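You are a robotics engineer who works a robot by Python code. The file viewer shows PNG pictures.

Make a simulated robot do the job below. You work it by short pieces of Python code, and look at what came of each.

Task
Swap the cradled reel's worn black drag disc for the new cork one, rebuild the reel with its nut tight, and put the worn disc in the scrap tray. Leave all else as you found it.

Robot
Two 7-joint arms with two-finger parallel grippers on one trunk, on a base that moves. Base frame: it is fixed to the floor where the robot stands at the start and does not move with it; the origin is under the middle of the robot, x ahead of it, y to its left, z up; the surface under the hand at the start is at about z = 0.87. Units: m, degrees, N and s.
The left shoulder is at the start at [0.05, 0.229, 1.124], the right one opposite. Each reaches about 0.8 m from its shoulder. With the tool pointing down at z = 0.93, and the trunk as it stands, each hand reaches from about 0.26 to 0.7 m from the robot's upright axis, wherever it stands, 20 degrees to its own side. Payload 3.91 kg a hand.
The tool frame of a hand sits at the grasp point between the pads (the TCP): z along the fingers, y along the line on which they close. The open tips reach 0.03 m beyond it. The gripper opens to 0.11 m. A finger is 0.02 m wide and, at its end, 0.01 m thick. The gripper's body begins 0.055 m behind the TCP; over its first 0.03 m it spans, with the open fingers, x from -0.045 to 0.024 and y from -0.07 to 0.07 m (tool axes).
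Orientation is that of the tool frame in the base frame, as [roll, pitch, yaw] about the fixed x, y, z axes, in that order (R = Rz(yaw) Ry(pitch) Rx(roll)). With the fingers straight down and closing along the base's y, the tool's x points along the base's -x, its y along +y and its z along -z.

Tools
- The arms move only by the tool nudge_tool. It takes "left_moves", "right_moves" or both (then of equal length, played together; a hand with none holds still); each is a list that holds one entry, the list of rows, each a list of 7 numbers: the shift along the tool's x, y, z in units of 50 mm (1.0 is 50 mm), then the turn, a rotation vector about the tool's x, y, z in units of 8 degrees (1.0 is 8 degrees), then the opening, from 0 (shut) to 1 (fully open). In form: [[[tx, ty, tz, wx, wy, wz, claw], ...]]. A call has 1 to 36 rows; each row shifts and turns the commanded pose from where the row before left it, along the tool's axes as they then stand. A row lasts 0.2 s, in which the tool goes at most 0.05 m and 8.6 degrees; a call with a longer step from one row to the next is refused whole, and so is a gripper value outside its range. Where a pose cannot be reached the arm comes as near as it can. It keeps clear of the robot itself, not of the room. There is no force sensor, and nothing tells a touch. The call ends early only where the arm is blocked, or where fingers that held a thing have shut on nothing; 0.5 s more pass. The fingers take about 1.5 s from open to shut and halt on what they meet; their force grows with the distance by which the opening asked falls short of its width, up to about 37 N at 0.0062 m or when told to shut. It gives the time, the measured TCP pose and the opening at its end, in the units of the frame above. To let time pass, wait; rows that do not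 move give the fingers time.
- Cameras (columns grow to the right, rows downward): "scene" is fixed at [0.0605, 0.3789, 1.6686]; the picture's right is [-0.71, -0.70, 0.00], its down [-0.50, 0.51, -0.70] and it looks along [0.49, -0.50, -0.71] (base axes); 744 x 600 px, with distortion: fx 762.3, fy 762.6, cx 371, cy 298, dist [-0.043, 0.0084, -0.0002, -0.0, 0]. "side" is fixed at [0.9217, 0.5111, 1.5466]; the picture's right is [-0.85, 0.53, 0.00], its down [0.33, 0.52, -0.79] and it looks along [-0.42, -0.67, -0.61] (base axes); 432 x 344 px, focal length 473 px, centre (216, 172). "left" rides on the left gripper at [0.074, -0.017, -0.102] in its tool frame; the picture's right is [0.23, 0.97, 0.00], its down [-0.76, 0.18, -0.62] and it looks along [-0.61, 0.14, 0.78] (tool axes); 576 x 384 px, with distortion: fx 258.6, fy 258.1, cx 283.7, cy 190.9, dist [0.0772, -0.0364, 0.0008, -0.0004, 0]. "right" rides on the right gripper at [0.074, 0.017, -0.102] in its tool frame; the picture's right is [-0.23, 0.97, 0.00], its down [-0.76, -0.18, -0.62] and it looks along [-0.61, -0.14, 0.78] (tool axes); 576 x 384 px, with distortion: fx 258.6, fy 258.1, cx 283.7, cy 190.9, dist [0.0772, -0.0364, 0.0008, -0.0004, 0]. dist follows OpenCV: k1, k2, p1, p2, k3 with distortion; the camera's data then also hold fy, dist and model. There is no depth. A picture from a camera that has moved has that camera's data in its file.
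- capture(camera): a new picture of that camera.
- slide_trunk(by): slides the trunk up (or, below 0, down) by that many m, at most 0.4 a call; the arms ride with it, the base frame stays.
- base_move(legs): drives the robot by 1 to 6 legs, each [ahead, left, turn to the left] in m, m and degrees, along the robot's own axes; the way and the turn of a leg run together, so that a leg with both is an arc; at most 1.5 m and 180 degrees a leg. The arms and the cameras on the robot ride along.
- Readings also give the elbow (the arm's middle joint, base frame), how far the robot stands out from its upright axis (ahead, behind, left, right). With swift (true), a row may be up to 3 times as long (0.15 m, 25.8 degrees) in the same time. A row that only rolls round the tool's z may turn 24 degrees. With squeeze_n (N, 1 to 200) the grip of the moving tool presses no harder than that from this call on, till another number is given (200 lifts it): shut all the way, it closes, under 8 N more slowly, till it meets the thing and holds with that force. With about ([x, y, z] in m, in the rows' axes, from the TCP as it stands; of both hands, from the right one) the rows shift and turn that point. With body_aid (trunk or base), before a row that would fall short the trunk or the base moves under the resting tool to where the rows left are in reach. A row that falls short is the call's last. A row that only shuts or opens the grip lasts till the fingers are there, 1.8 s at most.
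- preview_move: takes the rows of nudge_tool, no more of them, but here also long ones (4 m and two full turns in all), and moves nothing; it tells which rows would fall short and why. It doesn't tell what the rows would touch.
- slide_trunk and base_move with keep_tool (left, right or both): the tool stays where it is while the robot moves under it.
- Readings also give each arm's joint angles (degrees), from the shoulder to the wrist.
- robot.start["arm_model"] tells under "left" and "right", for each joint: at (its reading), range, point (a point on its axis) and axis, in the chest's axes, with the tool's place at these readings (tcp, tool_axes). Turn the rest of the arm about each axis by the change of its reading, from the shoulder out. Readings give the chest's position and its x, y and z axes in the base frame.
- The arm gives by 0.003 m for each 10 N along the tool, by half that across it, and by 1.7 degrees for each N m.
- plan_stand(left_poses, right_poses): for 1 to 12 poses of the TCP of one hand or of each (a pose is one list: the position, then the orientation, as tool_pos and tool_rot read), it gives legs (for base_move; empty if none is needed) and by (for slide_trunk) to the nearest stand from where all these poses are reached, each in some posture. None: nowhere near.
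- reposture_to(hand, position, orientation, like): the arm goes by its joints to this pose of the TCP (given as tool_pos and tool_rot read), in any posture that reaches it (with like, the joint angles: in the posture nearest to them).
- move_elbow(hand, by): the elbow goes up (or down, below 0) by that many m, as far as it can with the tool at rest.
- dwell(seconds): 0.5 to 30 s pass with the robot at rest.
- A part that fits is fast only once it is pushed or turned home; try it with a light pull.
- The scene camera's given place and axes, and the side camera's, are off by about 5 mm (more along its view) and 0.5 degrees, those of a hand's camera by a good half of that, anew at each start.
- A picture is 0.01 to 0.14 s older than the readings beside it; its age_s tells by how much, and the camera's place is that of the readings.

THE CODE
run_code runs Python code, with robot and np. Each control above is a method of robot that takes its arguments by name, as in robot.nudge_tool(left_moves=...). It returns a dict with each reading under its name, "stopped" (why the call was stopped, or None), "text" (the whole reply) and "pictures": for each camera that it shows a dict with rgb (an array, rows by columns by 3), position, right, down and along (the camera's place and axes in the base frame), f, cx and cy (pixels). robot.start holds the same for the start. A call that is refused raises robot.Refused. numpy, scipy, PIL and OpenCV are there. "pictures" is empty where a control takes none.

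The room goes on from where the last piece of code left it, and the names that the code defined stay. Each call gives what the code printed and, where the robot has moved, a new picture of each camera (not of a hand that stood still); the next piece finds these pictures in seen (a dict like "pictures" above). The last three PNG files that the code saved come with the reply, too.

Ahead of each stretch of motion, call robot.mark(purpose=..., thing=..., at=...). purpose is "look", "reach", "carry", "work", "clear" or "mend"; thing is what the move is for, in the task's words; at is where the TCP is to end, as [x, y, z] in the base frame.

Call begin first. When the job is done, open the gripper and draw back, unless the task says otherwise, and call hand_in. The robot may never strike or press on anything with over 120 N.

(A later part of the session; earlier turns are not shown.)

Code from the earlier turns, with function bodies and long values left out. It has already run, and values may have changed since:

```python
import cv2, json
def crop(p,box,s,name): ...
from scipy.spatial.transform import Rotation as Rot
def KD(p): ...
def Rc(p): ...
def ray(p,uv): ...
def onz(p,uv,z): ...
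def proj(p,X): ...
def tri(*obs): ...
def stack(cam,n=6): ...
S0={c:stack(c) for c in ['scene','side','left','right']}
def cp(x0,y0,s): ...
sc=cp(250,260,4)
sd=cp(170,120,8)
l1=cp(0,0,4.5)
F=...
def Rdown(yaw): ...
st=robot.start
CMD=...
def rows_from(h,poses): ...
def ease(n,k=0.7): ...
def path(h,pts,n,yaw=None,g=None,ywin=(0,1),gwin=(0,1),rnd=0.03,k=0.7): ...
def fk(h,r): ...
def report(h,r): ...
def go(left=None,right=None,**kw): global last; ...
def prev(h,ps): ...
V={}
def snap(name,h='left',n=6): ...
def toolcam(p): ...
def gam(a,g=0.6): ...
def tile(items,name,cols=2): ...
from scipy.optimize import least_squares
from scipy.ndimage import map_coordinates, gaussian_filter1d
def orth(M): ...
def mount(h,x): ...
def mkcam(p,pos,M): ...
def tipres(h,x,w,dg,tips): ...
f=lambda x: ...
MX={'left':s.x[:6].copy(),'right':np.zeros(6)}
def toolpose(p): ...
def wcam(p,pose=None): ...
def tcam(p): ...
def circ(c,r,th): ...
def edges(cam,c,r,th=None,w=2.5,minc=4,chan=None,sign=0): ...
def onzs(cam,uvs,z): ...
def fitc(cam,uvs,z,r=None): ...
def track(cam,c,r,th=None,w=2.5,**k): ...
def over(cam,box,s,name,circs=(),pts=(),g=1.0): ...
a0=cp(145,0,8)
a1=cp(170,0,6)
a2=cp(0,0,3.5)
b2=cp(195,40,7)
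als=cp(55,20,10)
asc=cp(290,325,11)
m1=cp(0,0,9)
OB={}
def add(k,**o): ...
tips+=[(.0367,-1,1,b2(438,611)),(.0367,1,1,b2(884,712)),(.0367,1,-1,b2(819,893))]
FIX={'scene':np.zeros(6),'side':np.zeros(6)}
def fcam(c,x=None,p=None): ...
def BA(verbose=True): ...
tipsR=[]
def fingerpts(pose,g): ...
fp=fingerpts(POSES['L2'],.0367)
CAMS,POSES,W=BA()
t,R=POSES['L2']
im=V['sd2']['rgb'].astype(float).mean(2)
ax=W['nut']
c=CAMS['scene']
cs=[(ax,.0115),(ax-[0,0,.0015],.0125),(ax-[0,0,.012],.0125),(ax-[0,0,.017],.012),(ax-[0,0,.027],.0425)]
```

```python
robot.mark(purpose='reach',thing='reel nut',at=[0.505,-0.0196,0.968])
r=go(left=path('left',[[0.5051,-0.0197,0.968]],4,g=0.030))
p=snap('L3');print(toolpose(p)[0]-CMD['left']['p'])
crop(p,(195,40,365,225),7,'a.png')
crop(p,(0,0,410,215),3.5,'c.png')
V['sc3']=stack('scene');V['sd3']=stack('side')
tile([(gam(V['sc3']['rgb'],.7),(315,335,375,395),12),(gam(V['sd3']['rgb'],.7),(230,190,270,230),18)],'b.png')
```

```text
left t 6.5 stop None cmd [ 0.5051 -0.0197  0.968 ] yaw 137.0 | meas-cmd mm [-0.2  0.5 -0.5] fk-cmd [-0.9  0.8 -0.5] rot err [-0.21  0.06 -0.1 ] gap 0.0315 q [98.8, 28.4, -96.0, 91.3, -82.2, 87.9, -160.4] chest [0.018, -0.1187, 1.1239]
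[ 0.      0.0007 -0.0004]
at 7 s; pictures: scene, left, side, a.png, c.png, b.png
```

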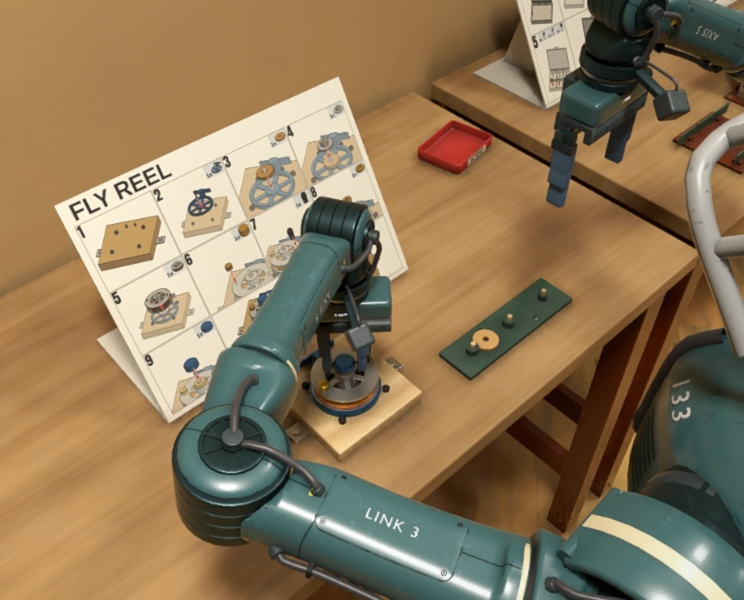

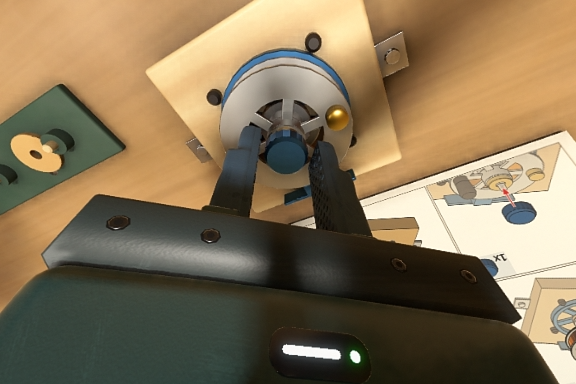

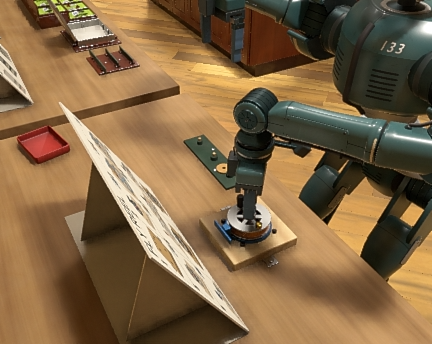

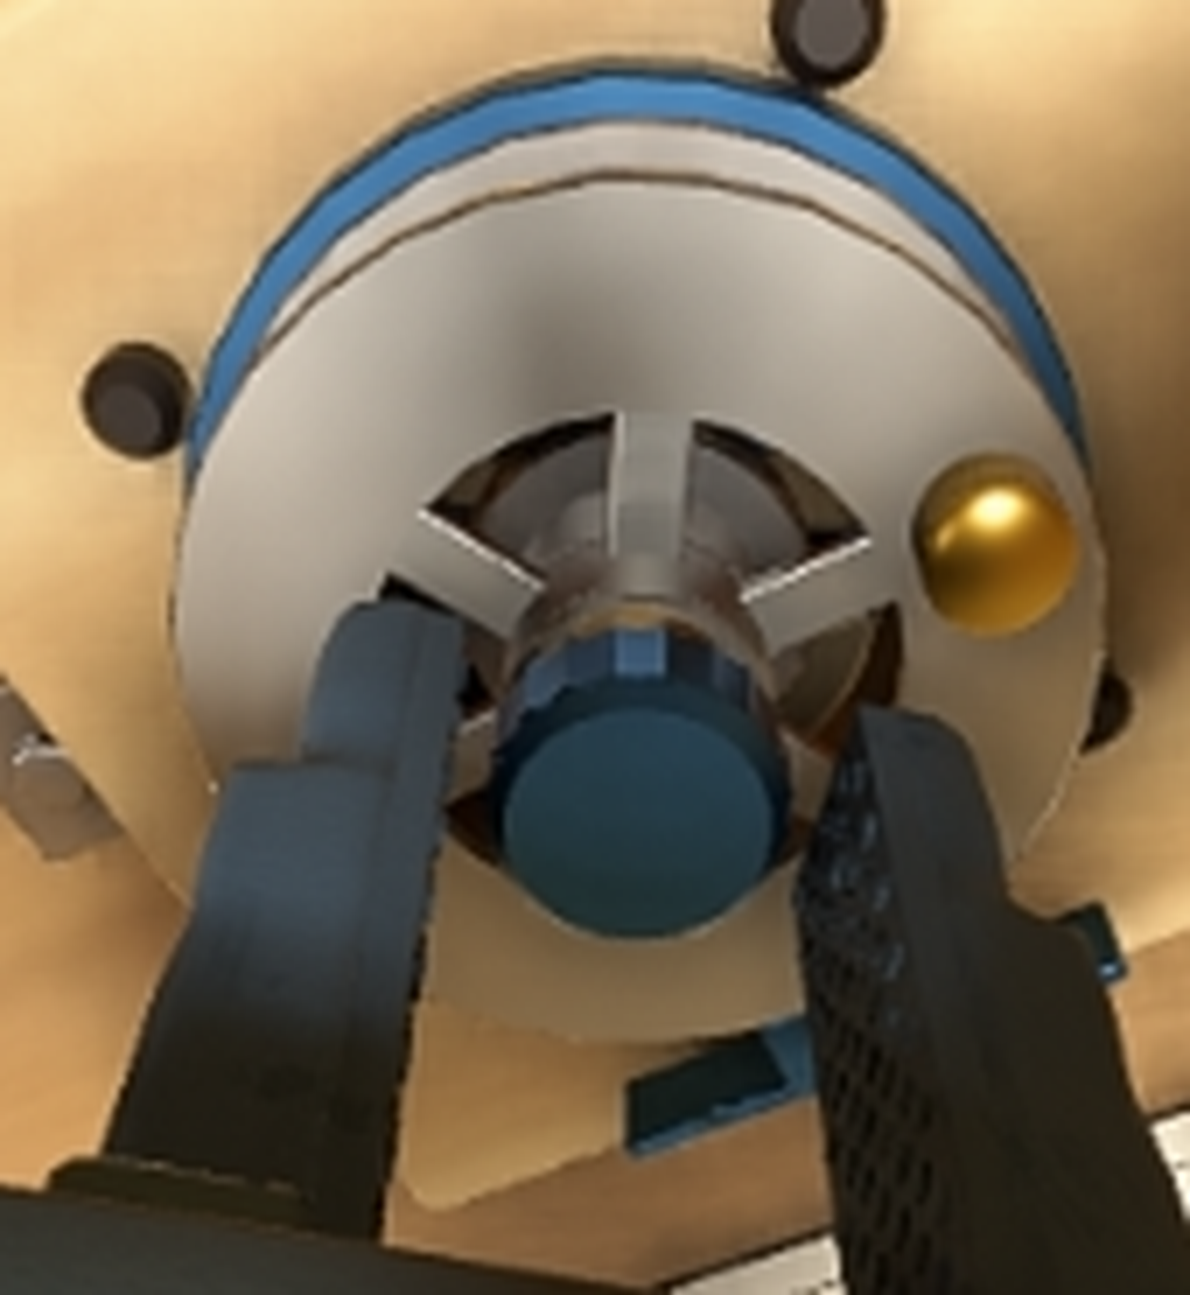

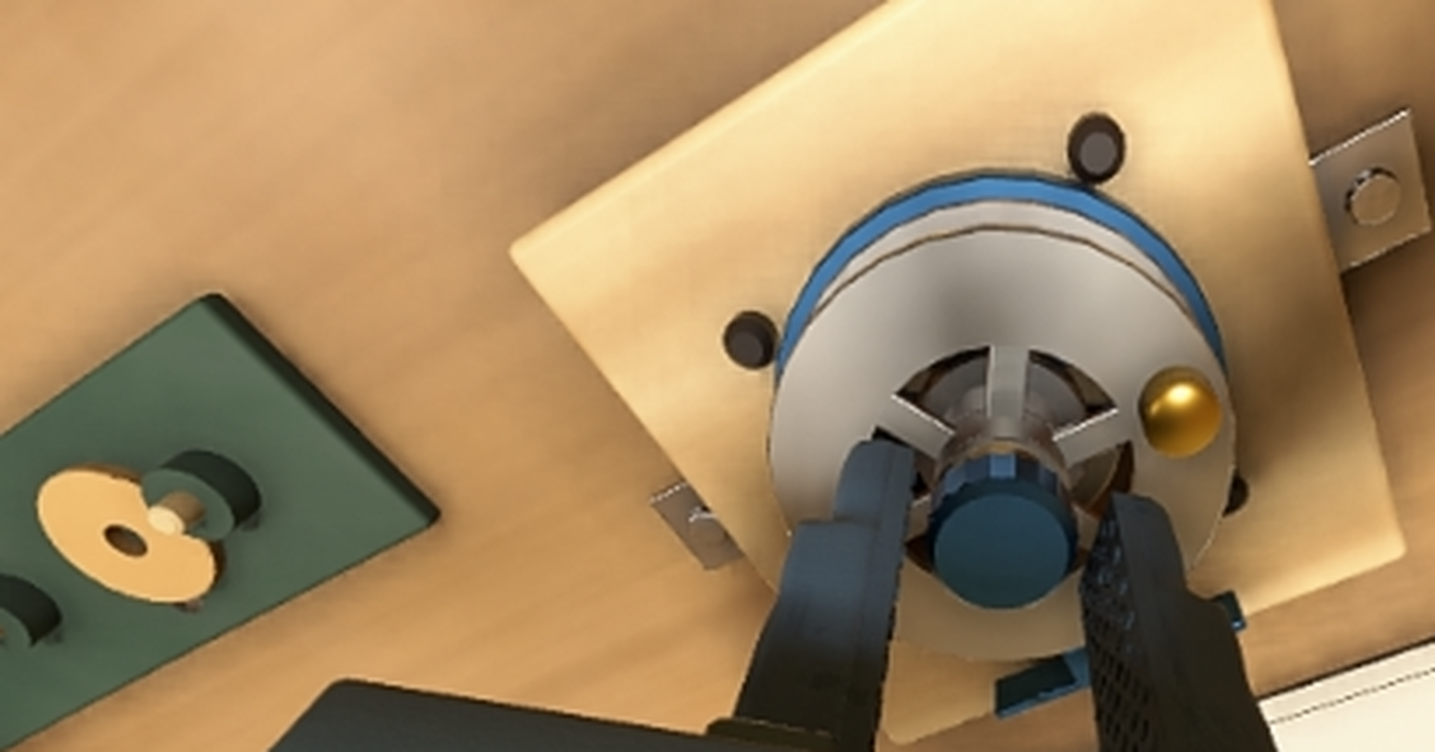

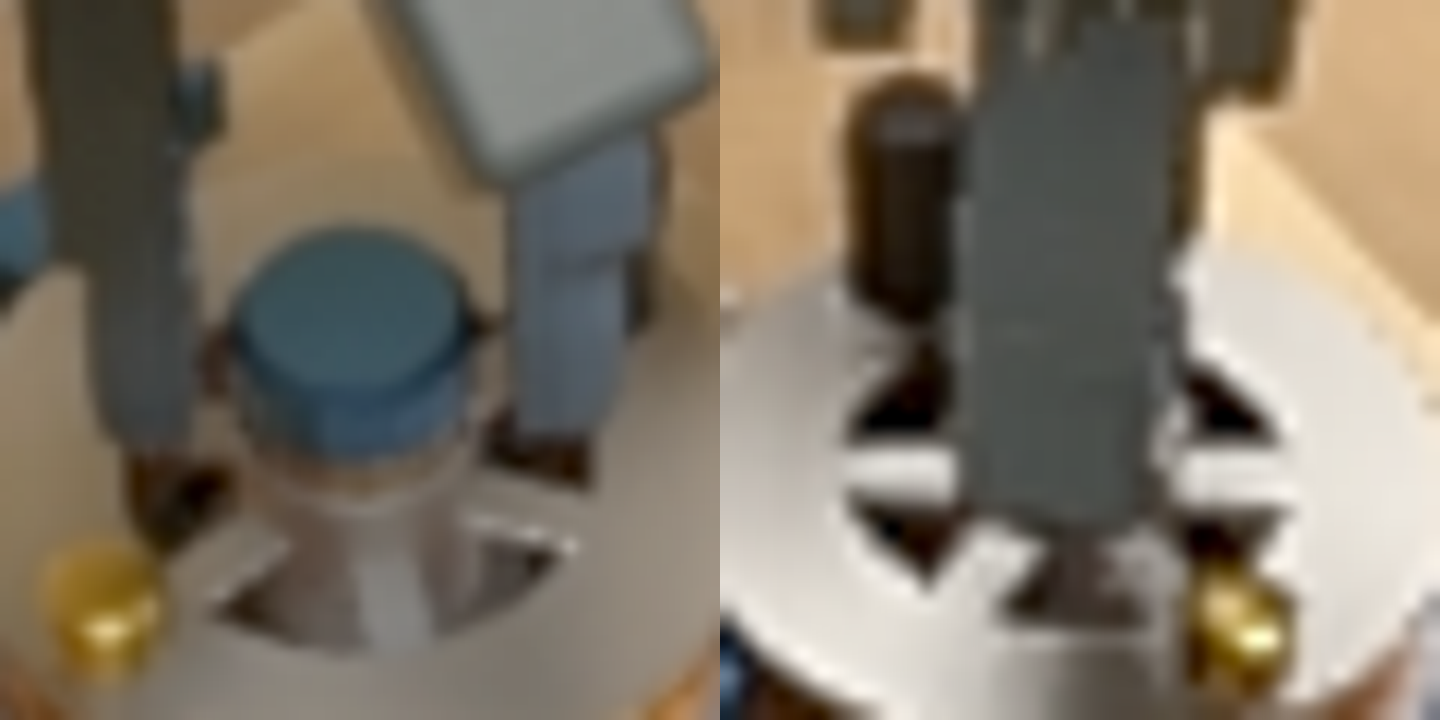

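```python
add('c--',L3=a2(508,251));add('c++',L3=a2(1406,551));add('c+-',L3=b2(423,1214));add('pin--',L3=b2(133,412));add('pin-+',L3=a2(1097,153));add('scr+',L3=a2(1372,199))
add('nut',L3=b2(638,823));add('w1',L3=b2(419,513));add('w2',L3=b2(615,410));add('w3',L3=b2(694,416));add('w4',L3=b2(387,574));add('w5',L3=b2(896,601));add('p1',L3=a2(166,519));add('cork',L3=a2(125,540))
tips+=[(.0315,-1,1,b2(466,618)),(.0315,1,1,b2(858,704)),(.0315,1,-1,b2(793,885))]
CAMS,POSES,W=BA(False);t,R=POSES['L3'];print('nut',W['nut'],'in tool',R.T@(W['nut']-t),'tool',t)
def grip(h,g): c=CMD[h]; return [(c['p'].copy(),c['R'],g)]
def roll(h,deg,step=18,start=None):
    c=CMD[h]; p,R,g=(c['p'],c['R'],c['g']) if start is None else start
    n=int(np.ceil(abs(deg)/step))+1; d=np.ones(n);d[0]=d[-1]=.5;d=np.cumsum(d)/d.sum()*deg
    return [(p.copy(),Rot.from_euler('z',a,degrees=True)*R,g) for a in d]
if np.linalg.norm((R.T@(W['nut']-t))[:2])<0.0008:
    robot.mark(purpose='work',thing='reel nut',at=[0.505,-0.0196,0.968])
    r=go(left=grip('left',0)); snap('L4')
    r=go(left=roll('left',110,12)); p=snap('L5')
    tile([(V['L4']['rgb'],(195,40,365,225),4),(V['L5']['rgb'],(195,40,365,225),4)],'a.png')
```

```text
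nut [ 0.505  -0.0193  0.9469] in tool [-0.0005 -0.0001  0.021 ] tool [ 0.5047 -0.0188  0.9679]
left t 7.1 stop None cmd [ 0.5051 -0.0197  0.968 ] yaw 137.0 | meas-cmd mm [-0.1  0.5 -0.4] fk-cmd [-0.9  0.9 -0.5] rot err [-0.14 -0.   -0.1 ] gap 0.0246 q [98.8, 28.4, -96.0, 91.3, -82.2, 87.9, -160.4] chest [0.018, -0.1186, 1.1239]
left t 10.1 stop None cmd [ 0.5051 -0.0197  0.968 ] yaw 247.0 | meas-cmd mm [ 0.3 -0.4  0.3] fk-cmd [ 0.3 -0.8  0.4] rot err [-0.18  0.08  0.1 ] gap 0.0235 q [102.4, 27.6, -100.8, 90.9, -79.0, 84.8, -50.9] chest [0.0182, -0.1187, 1.1239]
at 10 s; pictures: scene, left, side, a.png
```

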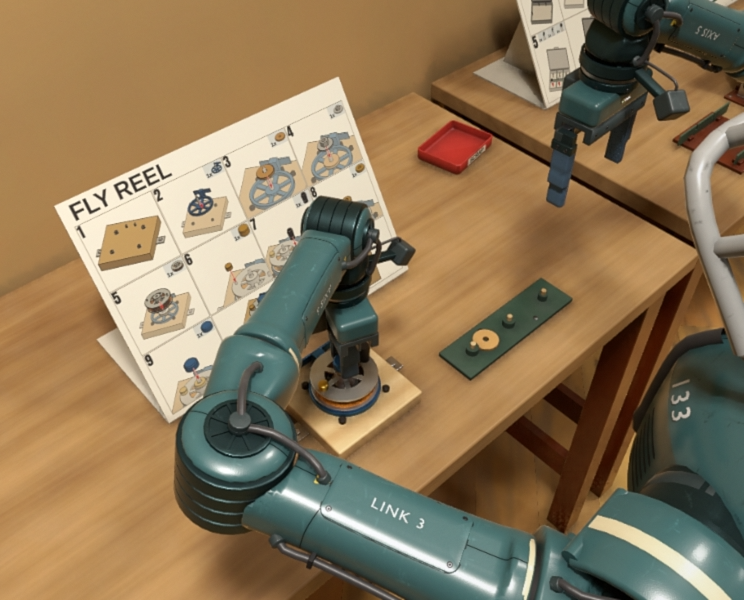

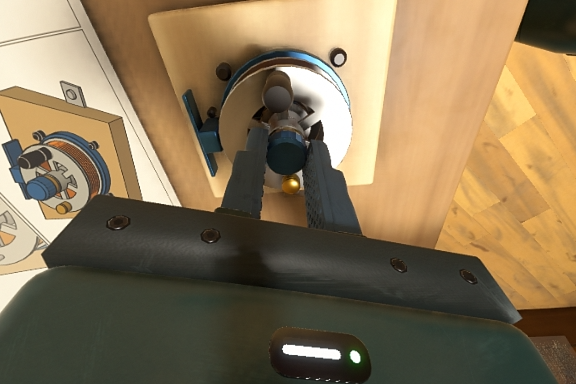

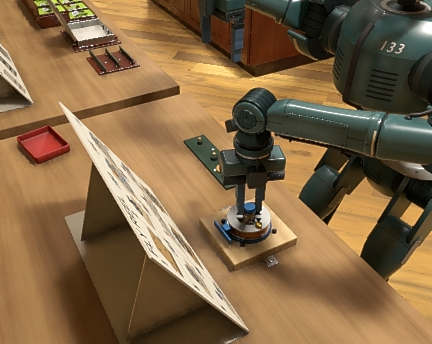

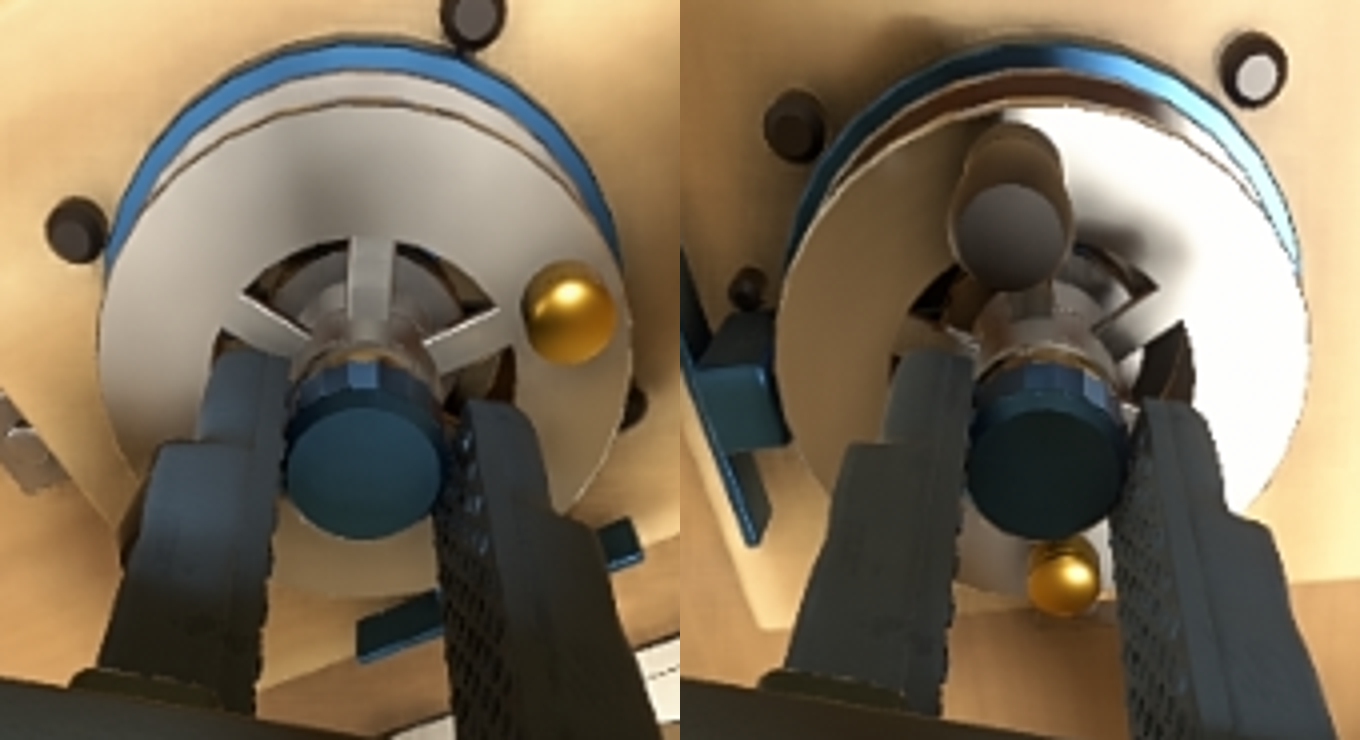

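```python
crop(V['L5'],(135,0,405,210),5,'a.png')
tile([(gam(V['L4']['rgb']),(255,110,320,180),11),(gam(V['L5']['rgb']),(255,110,320,180),11)],'b.png')
print(tipres('left',MX['left'],.0096,.00044,tips).round(1))
def lcam(p):
    """camera in a level frame at the TCP, with the tool's heading at 180"""
    t,R=toolpose(p);y=np.arctan2(R[1,1],R[0,1])+np.pi/2;Q=Rot.from_euler('z',np.pi-y).as_matrix()
    return wcam(p,(np.zeros(3),Q@R))
for k in('L3','L4','L5'):
    c=lcam(V[k]);a=track(c,np.array([0,0,-.048]),.0425,w=1.5);b=track(c,np.array([0.0005,0,-.021]),.0105,w=1.5,minc=2)
    print(k,a[0]*1e3,a[1]*1e3,a[2]*1e3,b[0]*1e3,b[1]*1e3,b[2]*1e3,toolpose(V[k])[0])
```

```text
[ 0.2  0.3  0.2  0.1 -0.  -0.1 -0.5 -0.3  0.7 -0.2  0.3 -1.6 -0.1 -0.3
 -0.4 -0.5  0.1  0.4  0.  -0.3 -0.3  0.7  0.7  0.4 -0.5 -0.1 -0.6  1.1]
L3 [  1.305    0.4349 -48.    ] 42.66447277876055 0.22784592583111746 [  1.1607   0.0785 -21.    ] 10.910942262653007 0.05689779950478896 [ 0.5051 -0.019   0.9676]
L4 [  1.5023   0.4819 -48.    ] 42.924214372835145 0.21673034368839203 [  1.6409   0.1011 -21.    ] 10.972454470144353 0.05853076666830111 [ 0.5052 -0.019   0.9676]
L5 [  1.1346  -0.0788 -48.    ] 42.86952583035029 0.12918946755002825 [  1.7372   0.1556 -21.    ] 10.951177072677112 0.11742228654234264 [ 0.5059 -0.0197  0.9682]
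at 10 s; pictures: a.png, b.png
```

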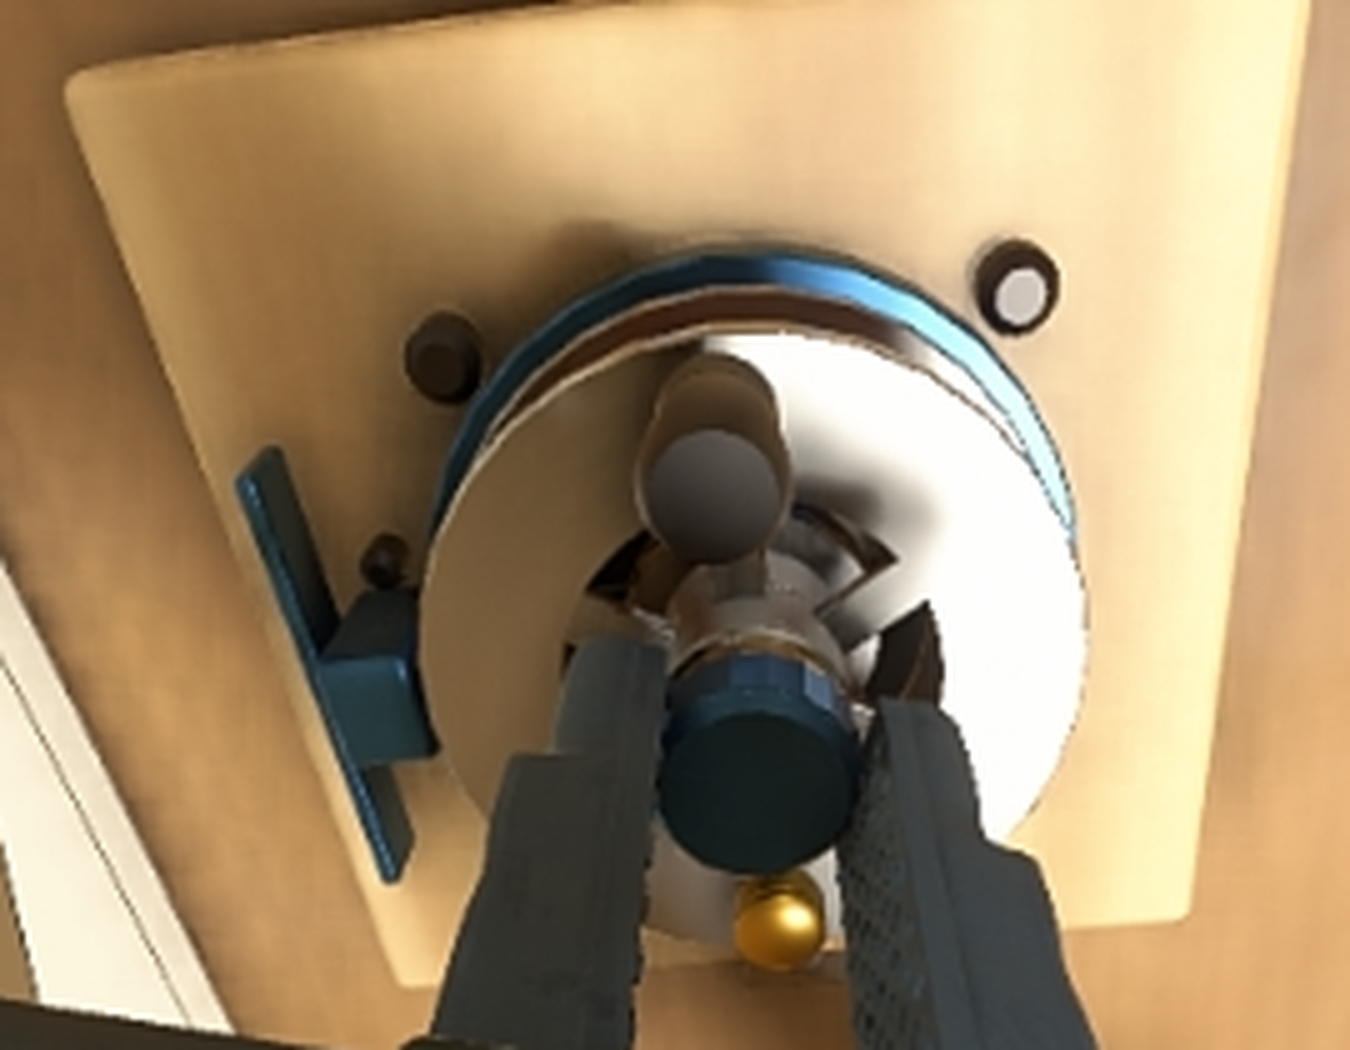

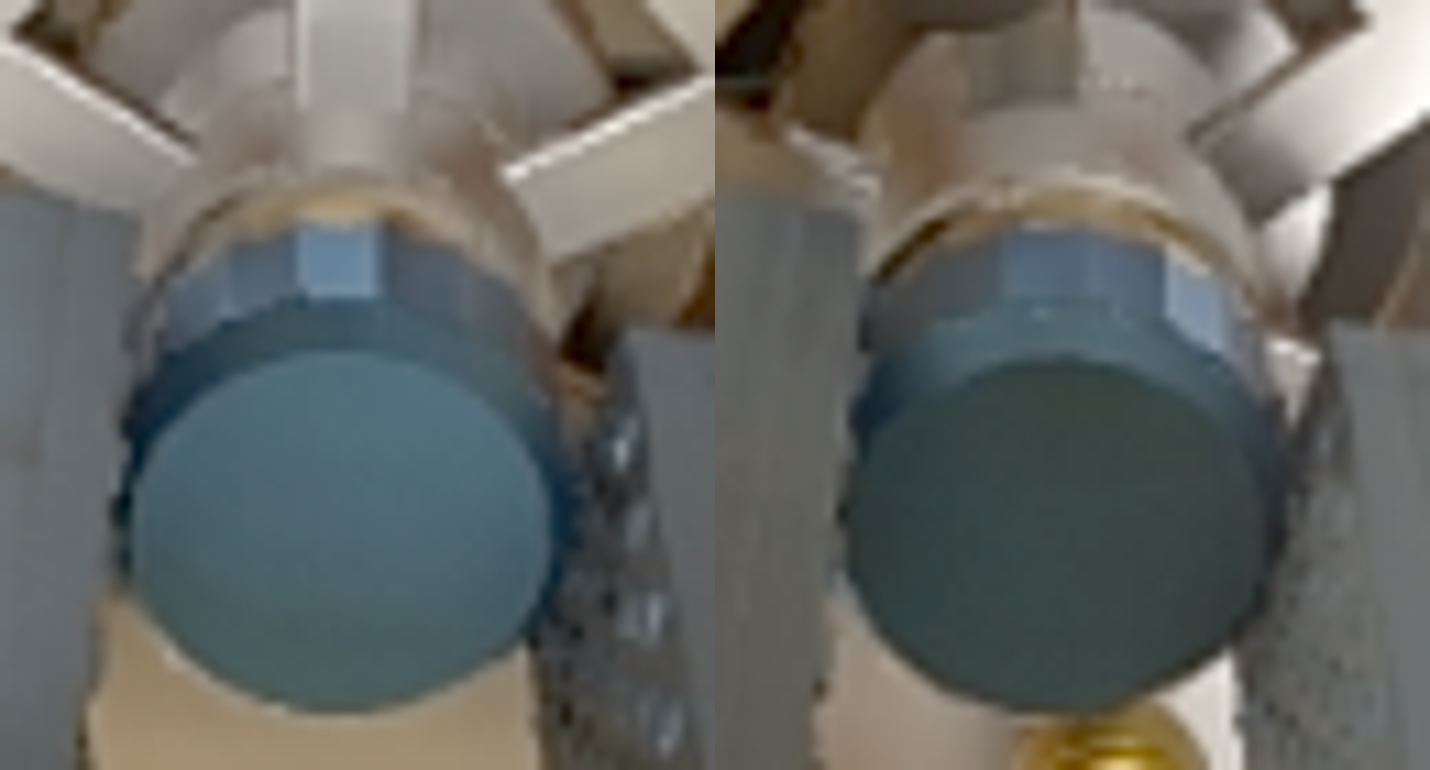

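```python
a5=cp(135,0,5)
add('c+-',L5=a5(60,74));add('c++',L5=a5(396,990));add('c-+',L5=a5(1188,920));add('pin--',L5=a5(1021,295));add('handle',L5=a5(713,495))
tips=tips[:-3]
CAMS,POSES,W=BA()
for k,z in(('L3',.9469),('L5',.9475)):
    t,R=POSES[k];b=track(CAMS[k],np.r_[W['nut'][:2],W['nut'][2]+z-.9469],.0109,w=1.5,minc=2);a=track(CAMS[k],np.r_[W['nut'][:2],W['nut'][2]-.027],.0427,w=1.5);print(k,b[:3],a[:3],R.T@(b[0]-t))
```

```text
rms 0.8475903125858355 max 5.084994996818656
[[-0.4 -0.9 -4.5  4.1  3.5  2.1]
 [-2.9 -0.7 -2.2  2.7 -3.6  4.3]
 [ 2.4  1.8  2.1  7.9  3.9 -2.6]
 [-3.2  3.8  1.9  0.9  2.2 -1.9]] [ 9.58  0.41  0.44 -0.21  0.95] [0.4 0.3 0.5 1.7 2.  1.5 1.8 1.8 1.5 3.7 4.4 2.9]
L0 [ 0.2  0.5 -0.   0.5 -0.2  0.7] [0.4535 0.0638 1.1628]
L1 [-0.   0.3 -0.3  0.3  0.6  0.1] [ 0.5055 -0.0168  1.0206]
L2 [ 1.1 -0.8  0.6 -0.1 -0.4  0. ] [ 0.5076 -0.0212  0.9837]
L3 [-0.3  0.1  0.7 -0.1  0.2 -0.5] [ 0.5048 -0.0189  0.9683]
L5 [-0.5 -0.4 -0.9  0.3 -0.9  0.4] [ 0.5054 -0.0201  0.9673]
Ls [-0.2  0.1 -0.2  0.1  0.6 -0.4] [0.4348 0.1826 1.162 ]
R0 [-0.2  0.1 -0.1  0.2  0.3 -0.4] [ 0.3896 -0.3069  1.1576]
Rs [ 0.3 -0.1  0.2 -0.3 -0.4  0.2] [ 0.3725 -0.1875  1.1581]
c++ [0.5827 0.0448 0.8895] [0.7 0.5 1.1]
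c+- [ 0.575  -0.0931  0.8894] [0.7 0.5 1.1]
c-- [ 0.433  -0.0844  0.8901] [0.4 0.6 1.2]
c-+ [0.4405 0.0527 0.8897] [0.5 0.5 1.1]
p1 [ 0.436  -0.1907  0.8939] [0.5 0.8 1. ]
p2 [ 0.4318 -0.2669  0.8928] [0.6 1.1 1.2]
p3 [ 0.4274 -0.3408  0.8936] [0.7 1.5 1.5]
cork [ 0.4343 -0.2182  0.8818] [0.5 0.9 1.1]
pin-- [ 0.4671 -0.0539  0.8971] [0.4 0.3 0.9]
pin-+ [0.4717 0.0185 0.8962] [0.4 0.3 1. ]
pin++ [0.5397 0.0177 0.9036] [2.9 2.3 5.3]
scr+ [0.51   0.0614 0.8748] [0.5 0.4 1.1]
scr- [ 0.5006 -0.1014  0.8751] [ 3.5  4.7 12.2]
nut [ 0.5052 -0.0194  0.9472] [0.5 0.3 0.9]
handle [ 0.5036 -0.0533  0.9473] [0.4 0.3 0.8]
w1 [ 0.4822 -0.0276  0.9211] [0.5 0.4 1.4]
w2 [ 0.4832 -0.0091  0.9209] [0.5 0.3 1.2]
w3 [ 0.4869 -0.0036  0.9211] [0.5 0.3 1.2]
w4 [ 0.4851 -0.0331  0.9221] [0.5 0.4 1.3]
w5 [0.51   0.0045 0.9218] [0.9 0.3 2.1]
w6 [ 0.5265 -0.0055  0.9198] [0.6 0.4 1.3]
L3 (array([ 0.5057, -0.0196,  0.9472]), np.float64(0.010864230756806115), np.float64(6.002707968570317e-05)) (array([ 0.506 , -0.0195,  0.9202]), np.float64(0.042560851757240184), np.float64(0.00021186538310552158)) [-0.001   0.0002  0.0211]
L5 (array([ 0.5057, -0.0194,  0.9478]), np.float64(0.010784667524491524), np.float64(0.00011301402338407575)) (array([ 0.5059, -0.0196,  0.9202]), np.float64(0.04235495829697867), np.float64(0.00014484428364578208)) [-0.0008 -0.      0.0195]
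at 10 s; pictures: none, as the robot has not moved
```

```python
def screw(h,deg,dz,parts=2,step=18):
    c=CMD[h];cur=(c['p'].copy(),c['R'],c['g']);out=[]
    sg=np.sign(deg)
    for i in range(parts):
        cur=(cur[0]+[0,0,dz/parts],Rot.from_euler('z',8*sg,degrees=True)*cur[1],cur[2]);out.append(cur)
        rem=deg/parts-8*sg;n=int(np.ceil(abs(rem)/step))
        d=np.ones(n+(i==parts-1))
        if i==parts-1:d[-1]=.5
        for a in np.cumsum(d)/d.sum()*rem: out.append((cur[0].copy(),Rot.from_euler('z',a,degrees=True)*cur[1],cur[2]))
        cur=out[-1]
    return out
r=go(left=screw('left',213,0.0016));p=snap('L6')
for k in('L4','L5','L6'):
    c=tcam(V[k]);c=mkcam(c,Rdown(180).apply(c['position']),Rdown(180).as_matrix()@Rc(c))
    a=track(c,np.array([0,0,-.048]),.0425,w=1.5);b=track(c,np.array([0.0005,0,-.021]),.0105,w=1.5,minc=2)
    print(k,a[0]*1e3,a[1]*1e3,b[0]*1e3,b[1]*1e3,toolpose(V[k])[0])
crop(V['L6'],(135,0,425,225),4.6,'a.png')
tile([(gam(V['L4']['rgb']),(255,110,320,180),11),(gam(V['L6']['rgb']),(255,110,320,180),11)],'b.png')
V['sc6']=stack('scene');V['sd6']=stack('side')
tile([(gam(V['sc3']['rgb'],.7),(315,335,375,395),12),(gam(V['sc6']['rgb'],.7),(315,335,375,395),12),(gam(S0['side']['rgb'],.7),(230,190,270,230),18),(gam(V['sd6']['rgb'],.7),(230,190,270,230),18)],'c.png')
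```

```text
left t 13.5 stop None cmd [ 0.5051 -0.0197  0.9696] yaw 460.0 | meas-cmd mm [-0.7  3.   0.9] fk-cmd [-0.6  0.7  0.3] rot err [-0.18 -0.13  0.1 ] gap 0.0235 q [115.1, 23.9, -118.3, 91.3, -66.6, 73.2, 158.5] chest [0.0181, -0.1187, 1.1237]
L4 [  1.3605   0.573  -48.    ] 42.72950086889803 [  1.4631   0.2052 -21.    ] 10.913842244096825 [ 0.5052 -0.019   0.9676]
L5 [  1.2889  -0.1212 -48.    ] 42.70653850091762 [  1.6945   0.2002 -21.    ] 10.916220865899273 [ 0.5059 -0.0197  0.9682]
L6 [  0.8486   0.1914 -48.    ] 42.498526453189264 [  1.5853   0.142  -21.    ] 10.918874308209137 [ 0.5053 -0.0181  0.9708]
at 14 s; pictures: scene, left, side, a.png, b.png, c.png
```

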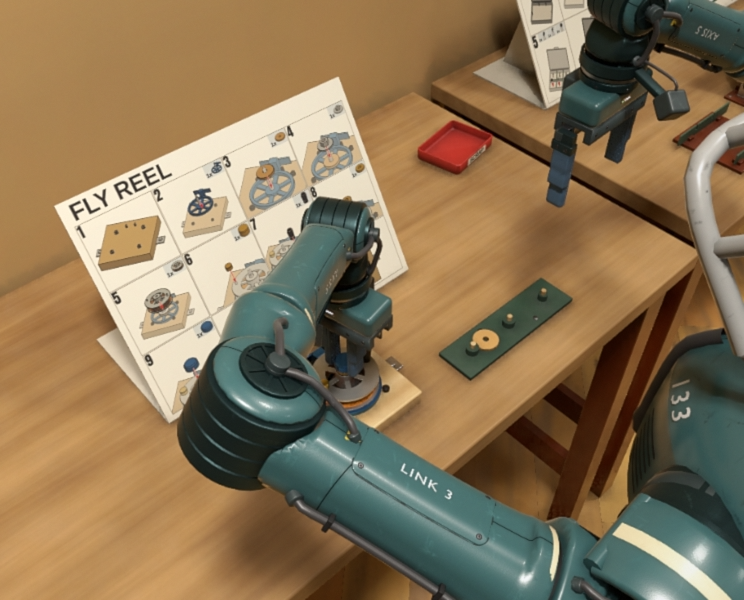

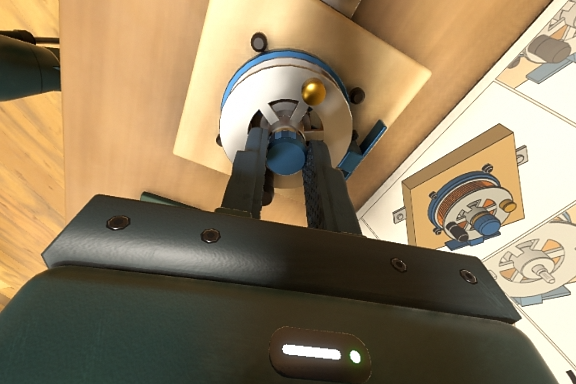

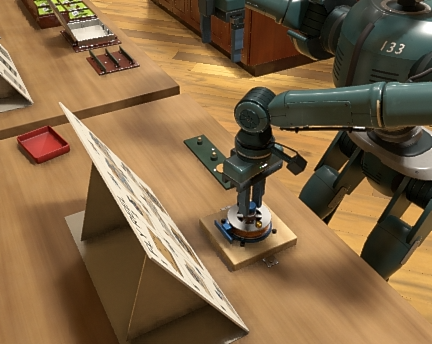

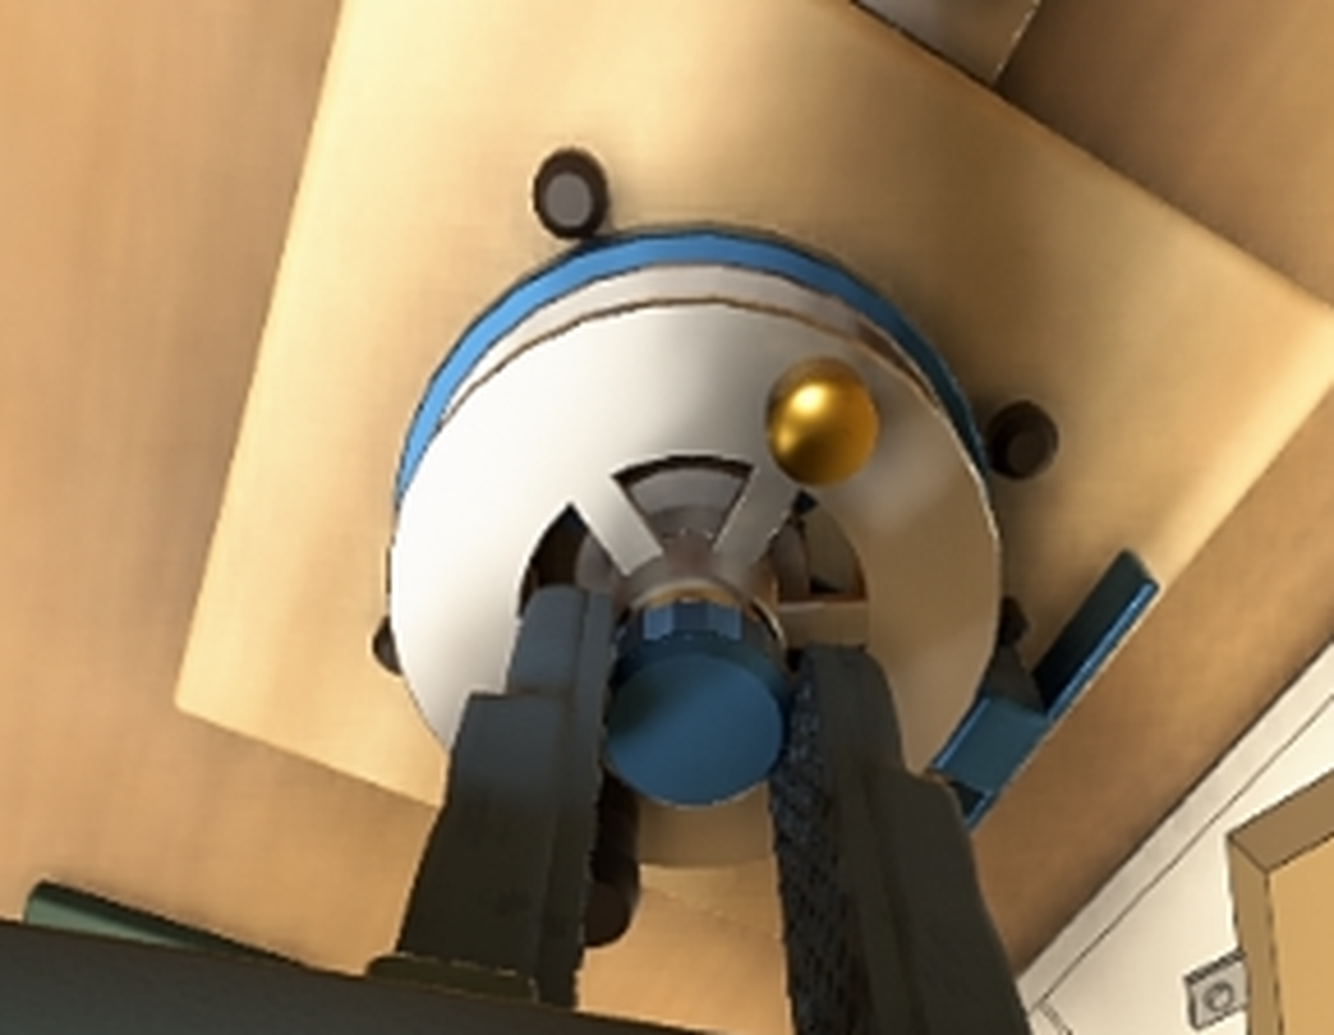

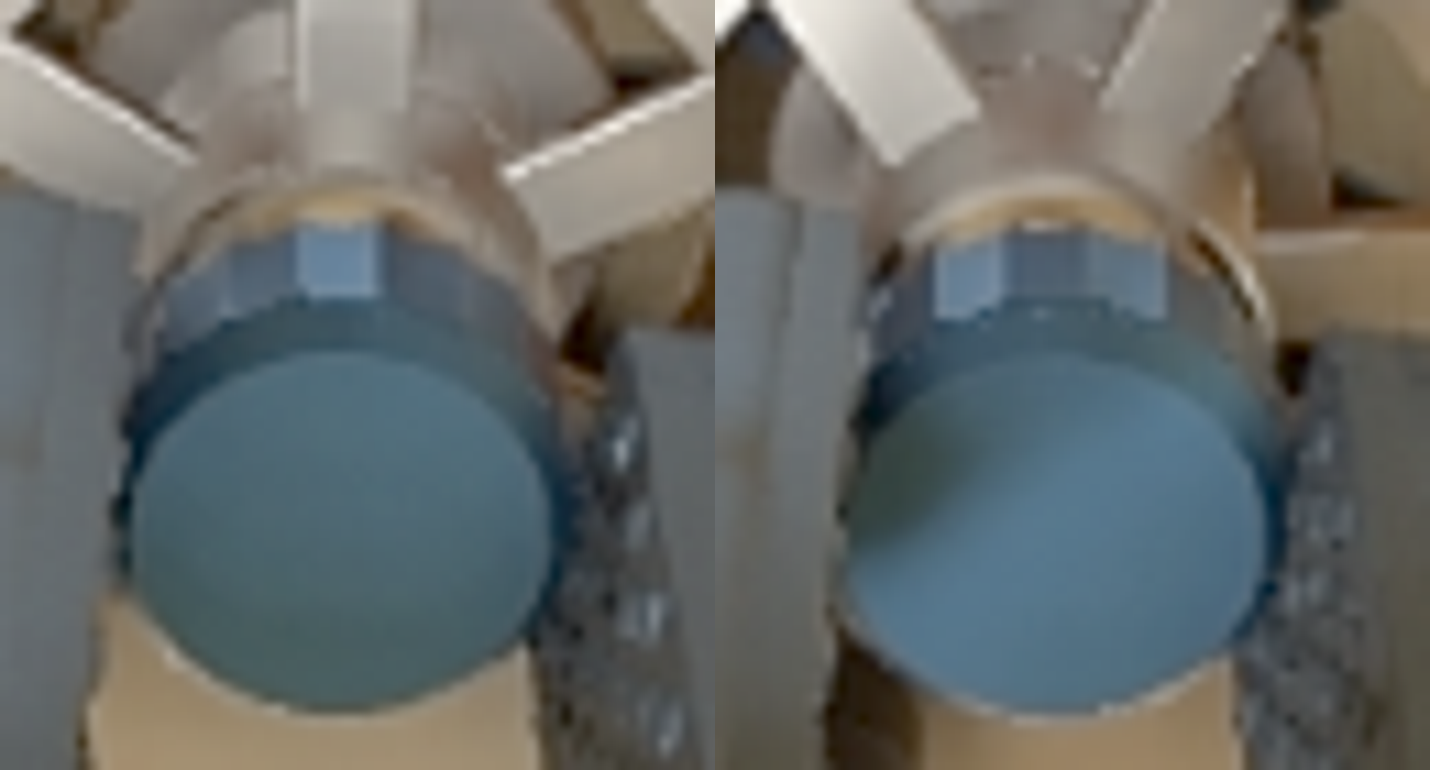

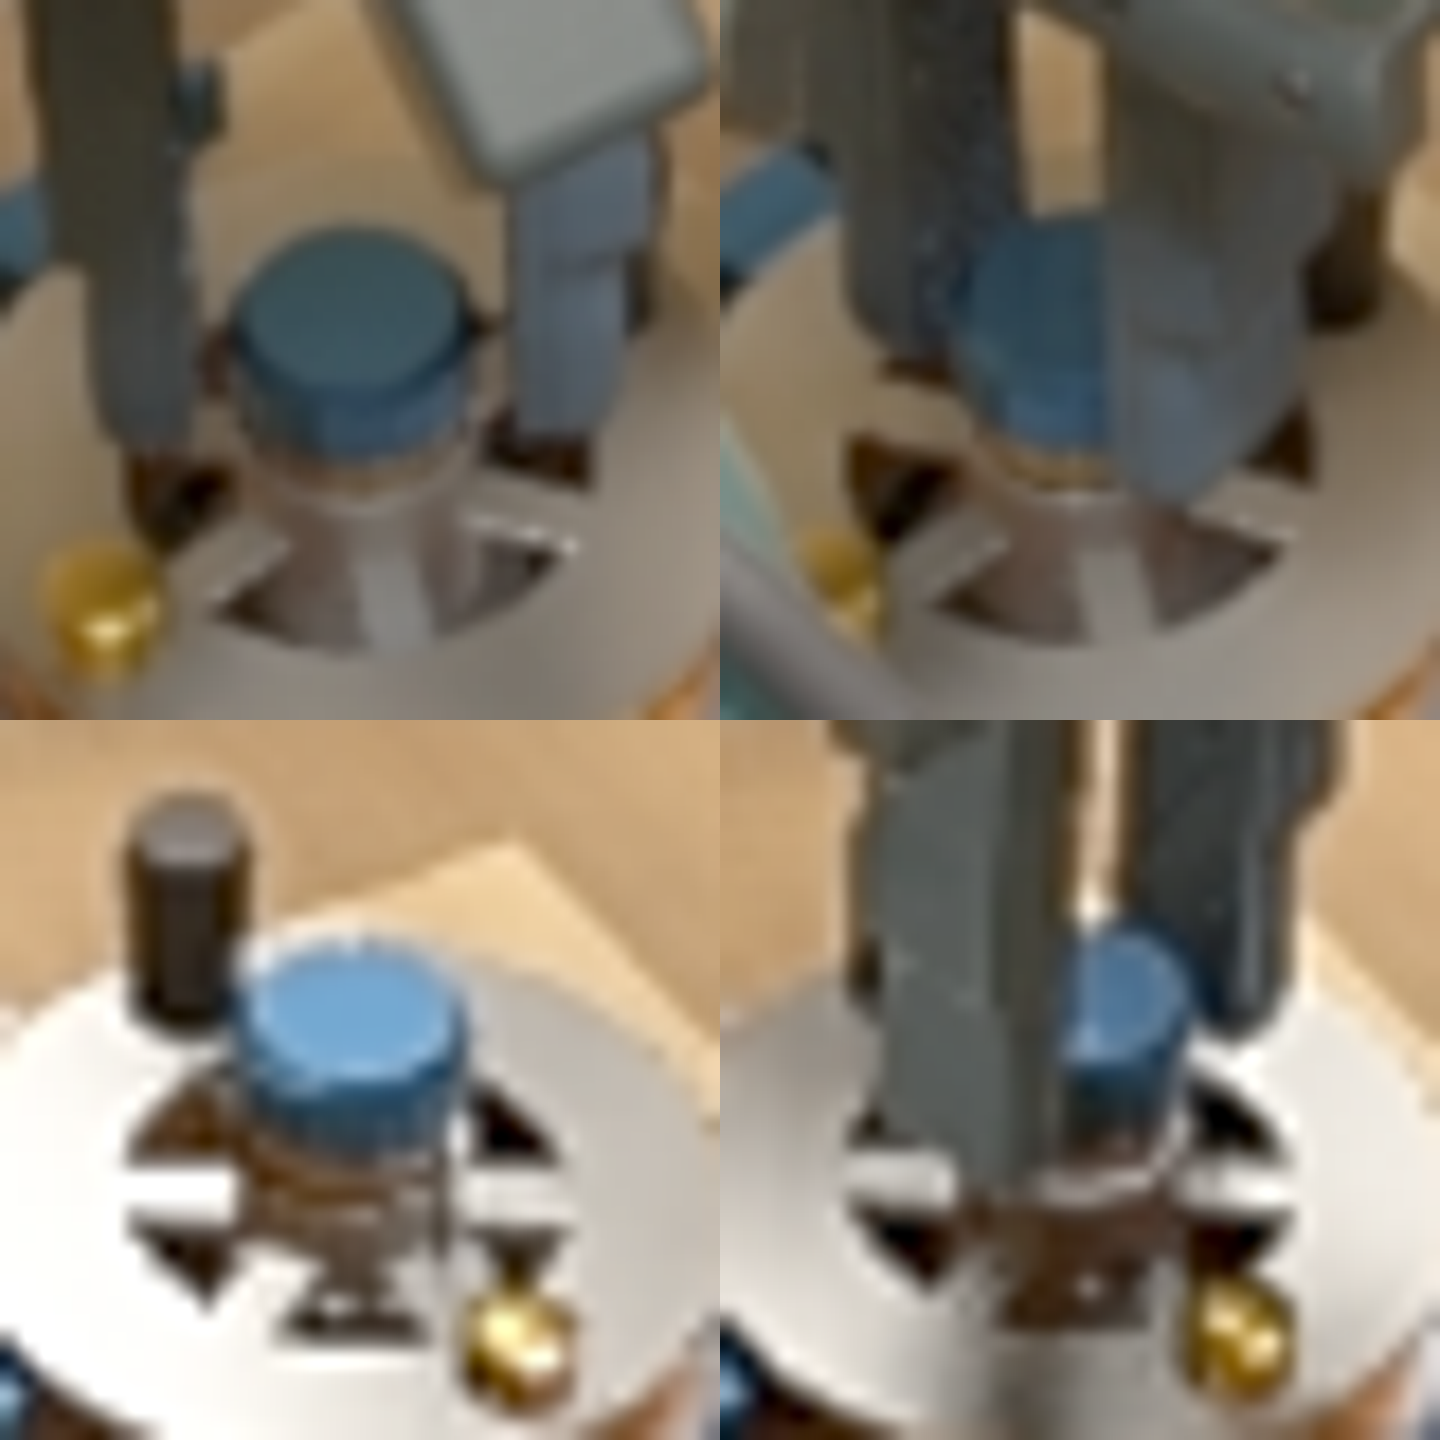

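```python
def shift(a,b,box,blur=0.6):
    def pre(i):
        g=np.log(i.astype(np.float32).mean(2)+15);return (cv2.GaussianBlur(g,(0,0),blur)-cv2.GaussianBlur(g,(0,0),3)).astype(np.float32)
    A,B=pre(a),pre(b);x0,y0,x1,y1=box;M=np.array([[1,0,x0],[0,1,y0]],np.float32)
    cc,M=cv2.findTransformECC(A[y0:y1,x0:x1],B,M,cv2.MOTION_TRANSLATION,(3,100,1e-6),None,1)
    return (M[:,2]-[x0,y0]).round(2),round(cc,2)
for n,b in(('rim',(345,400,372,420)),('window',(338,381,362,392)),('pin',(381,382,392,395))):
    print('scene',n,shift(V['sc3']['rgb'],V['sc6']['rgb'],b))
for n,b in(('rim',(235,229,268,241)),('ring',(247,237,268,246)),('foot',(212,222,232,246)),('pin',(270,226,280,236))):
    print('side',n,shift(V['sd3']['rgb'],V['sd6']['rgb'],b))
tile([(gam(V['sc3']['rgb'],.7),(305,345,395,430),8),(gam(V['sc6']['rgb'],.7),(305,345,395,430),8),(gam(V['sd3']['rgb'],.7),(210,190,282,255),10),(gam(V['sd6']['rgb'],.7),(210,190,282,255),10)],'c.png')
crop(V['L6'],(390,110,576,330),6,'a.png')
crop(V['L3'],(420,130,576,350),6,'b.png')
```

```text
scene rim (array([ 0.96, -0.82]), 0.87)
scene window (array([ 0.02, -0.61]), 0.93)
scene pin (array([0.  , 0.01]), 0.98)
side rim (array([-0.36, -0.73]), 0.73)
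side ring (array([-0.02, -0.64]), 0.93)
side foot (array([ 0.37, -0.52]), 0.95)
side pin (array([-0.03,  0.01]), 1.0)
at 14 s; pictures: c.png, a.png, b.png
```

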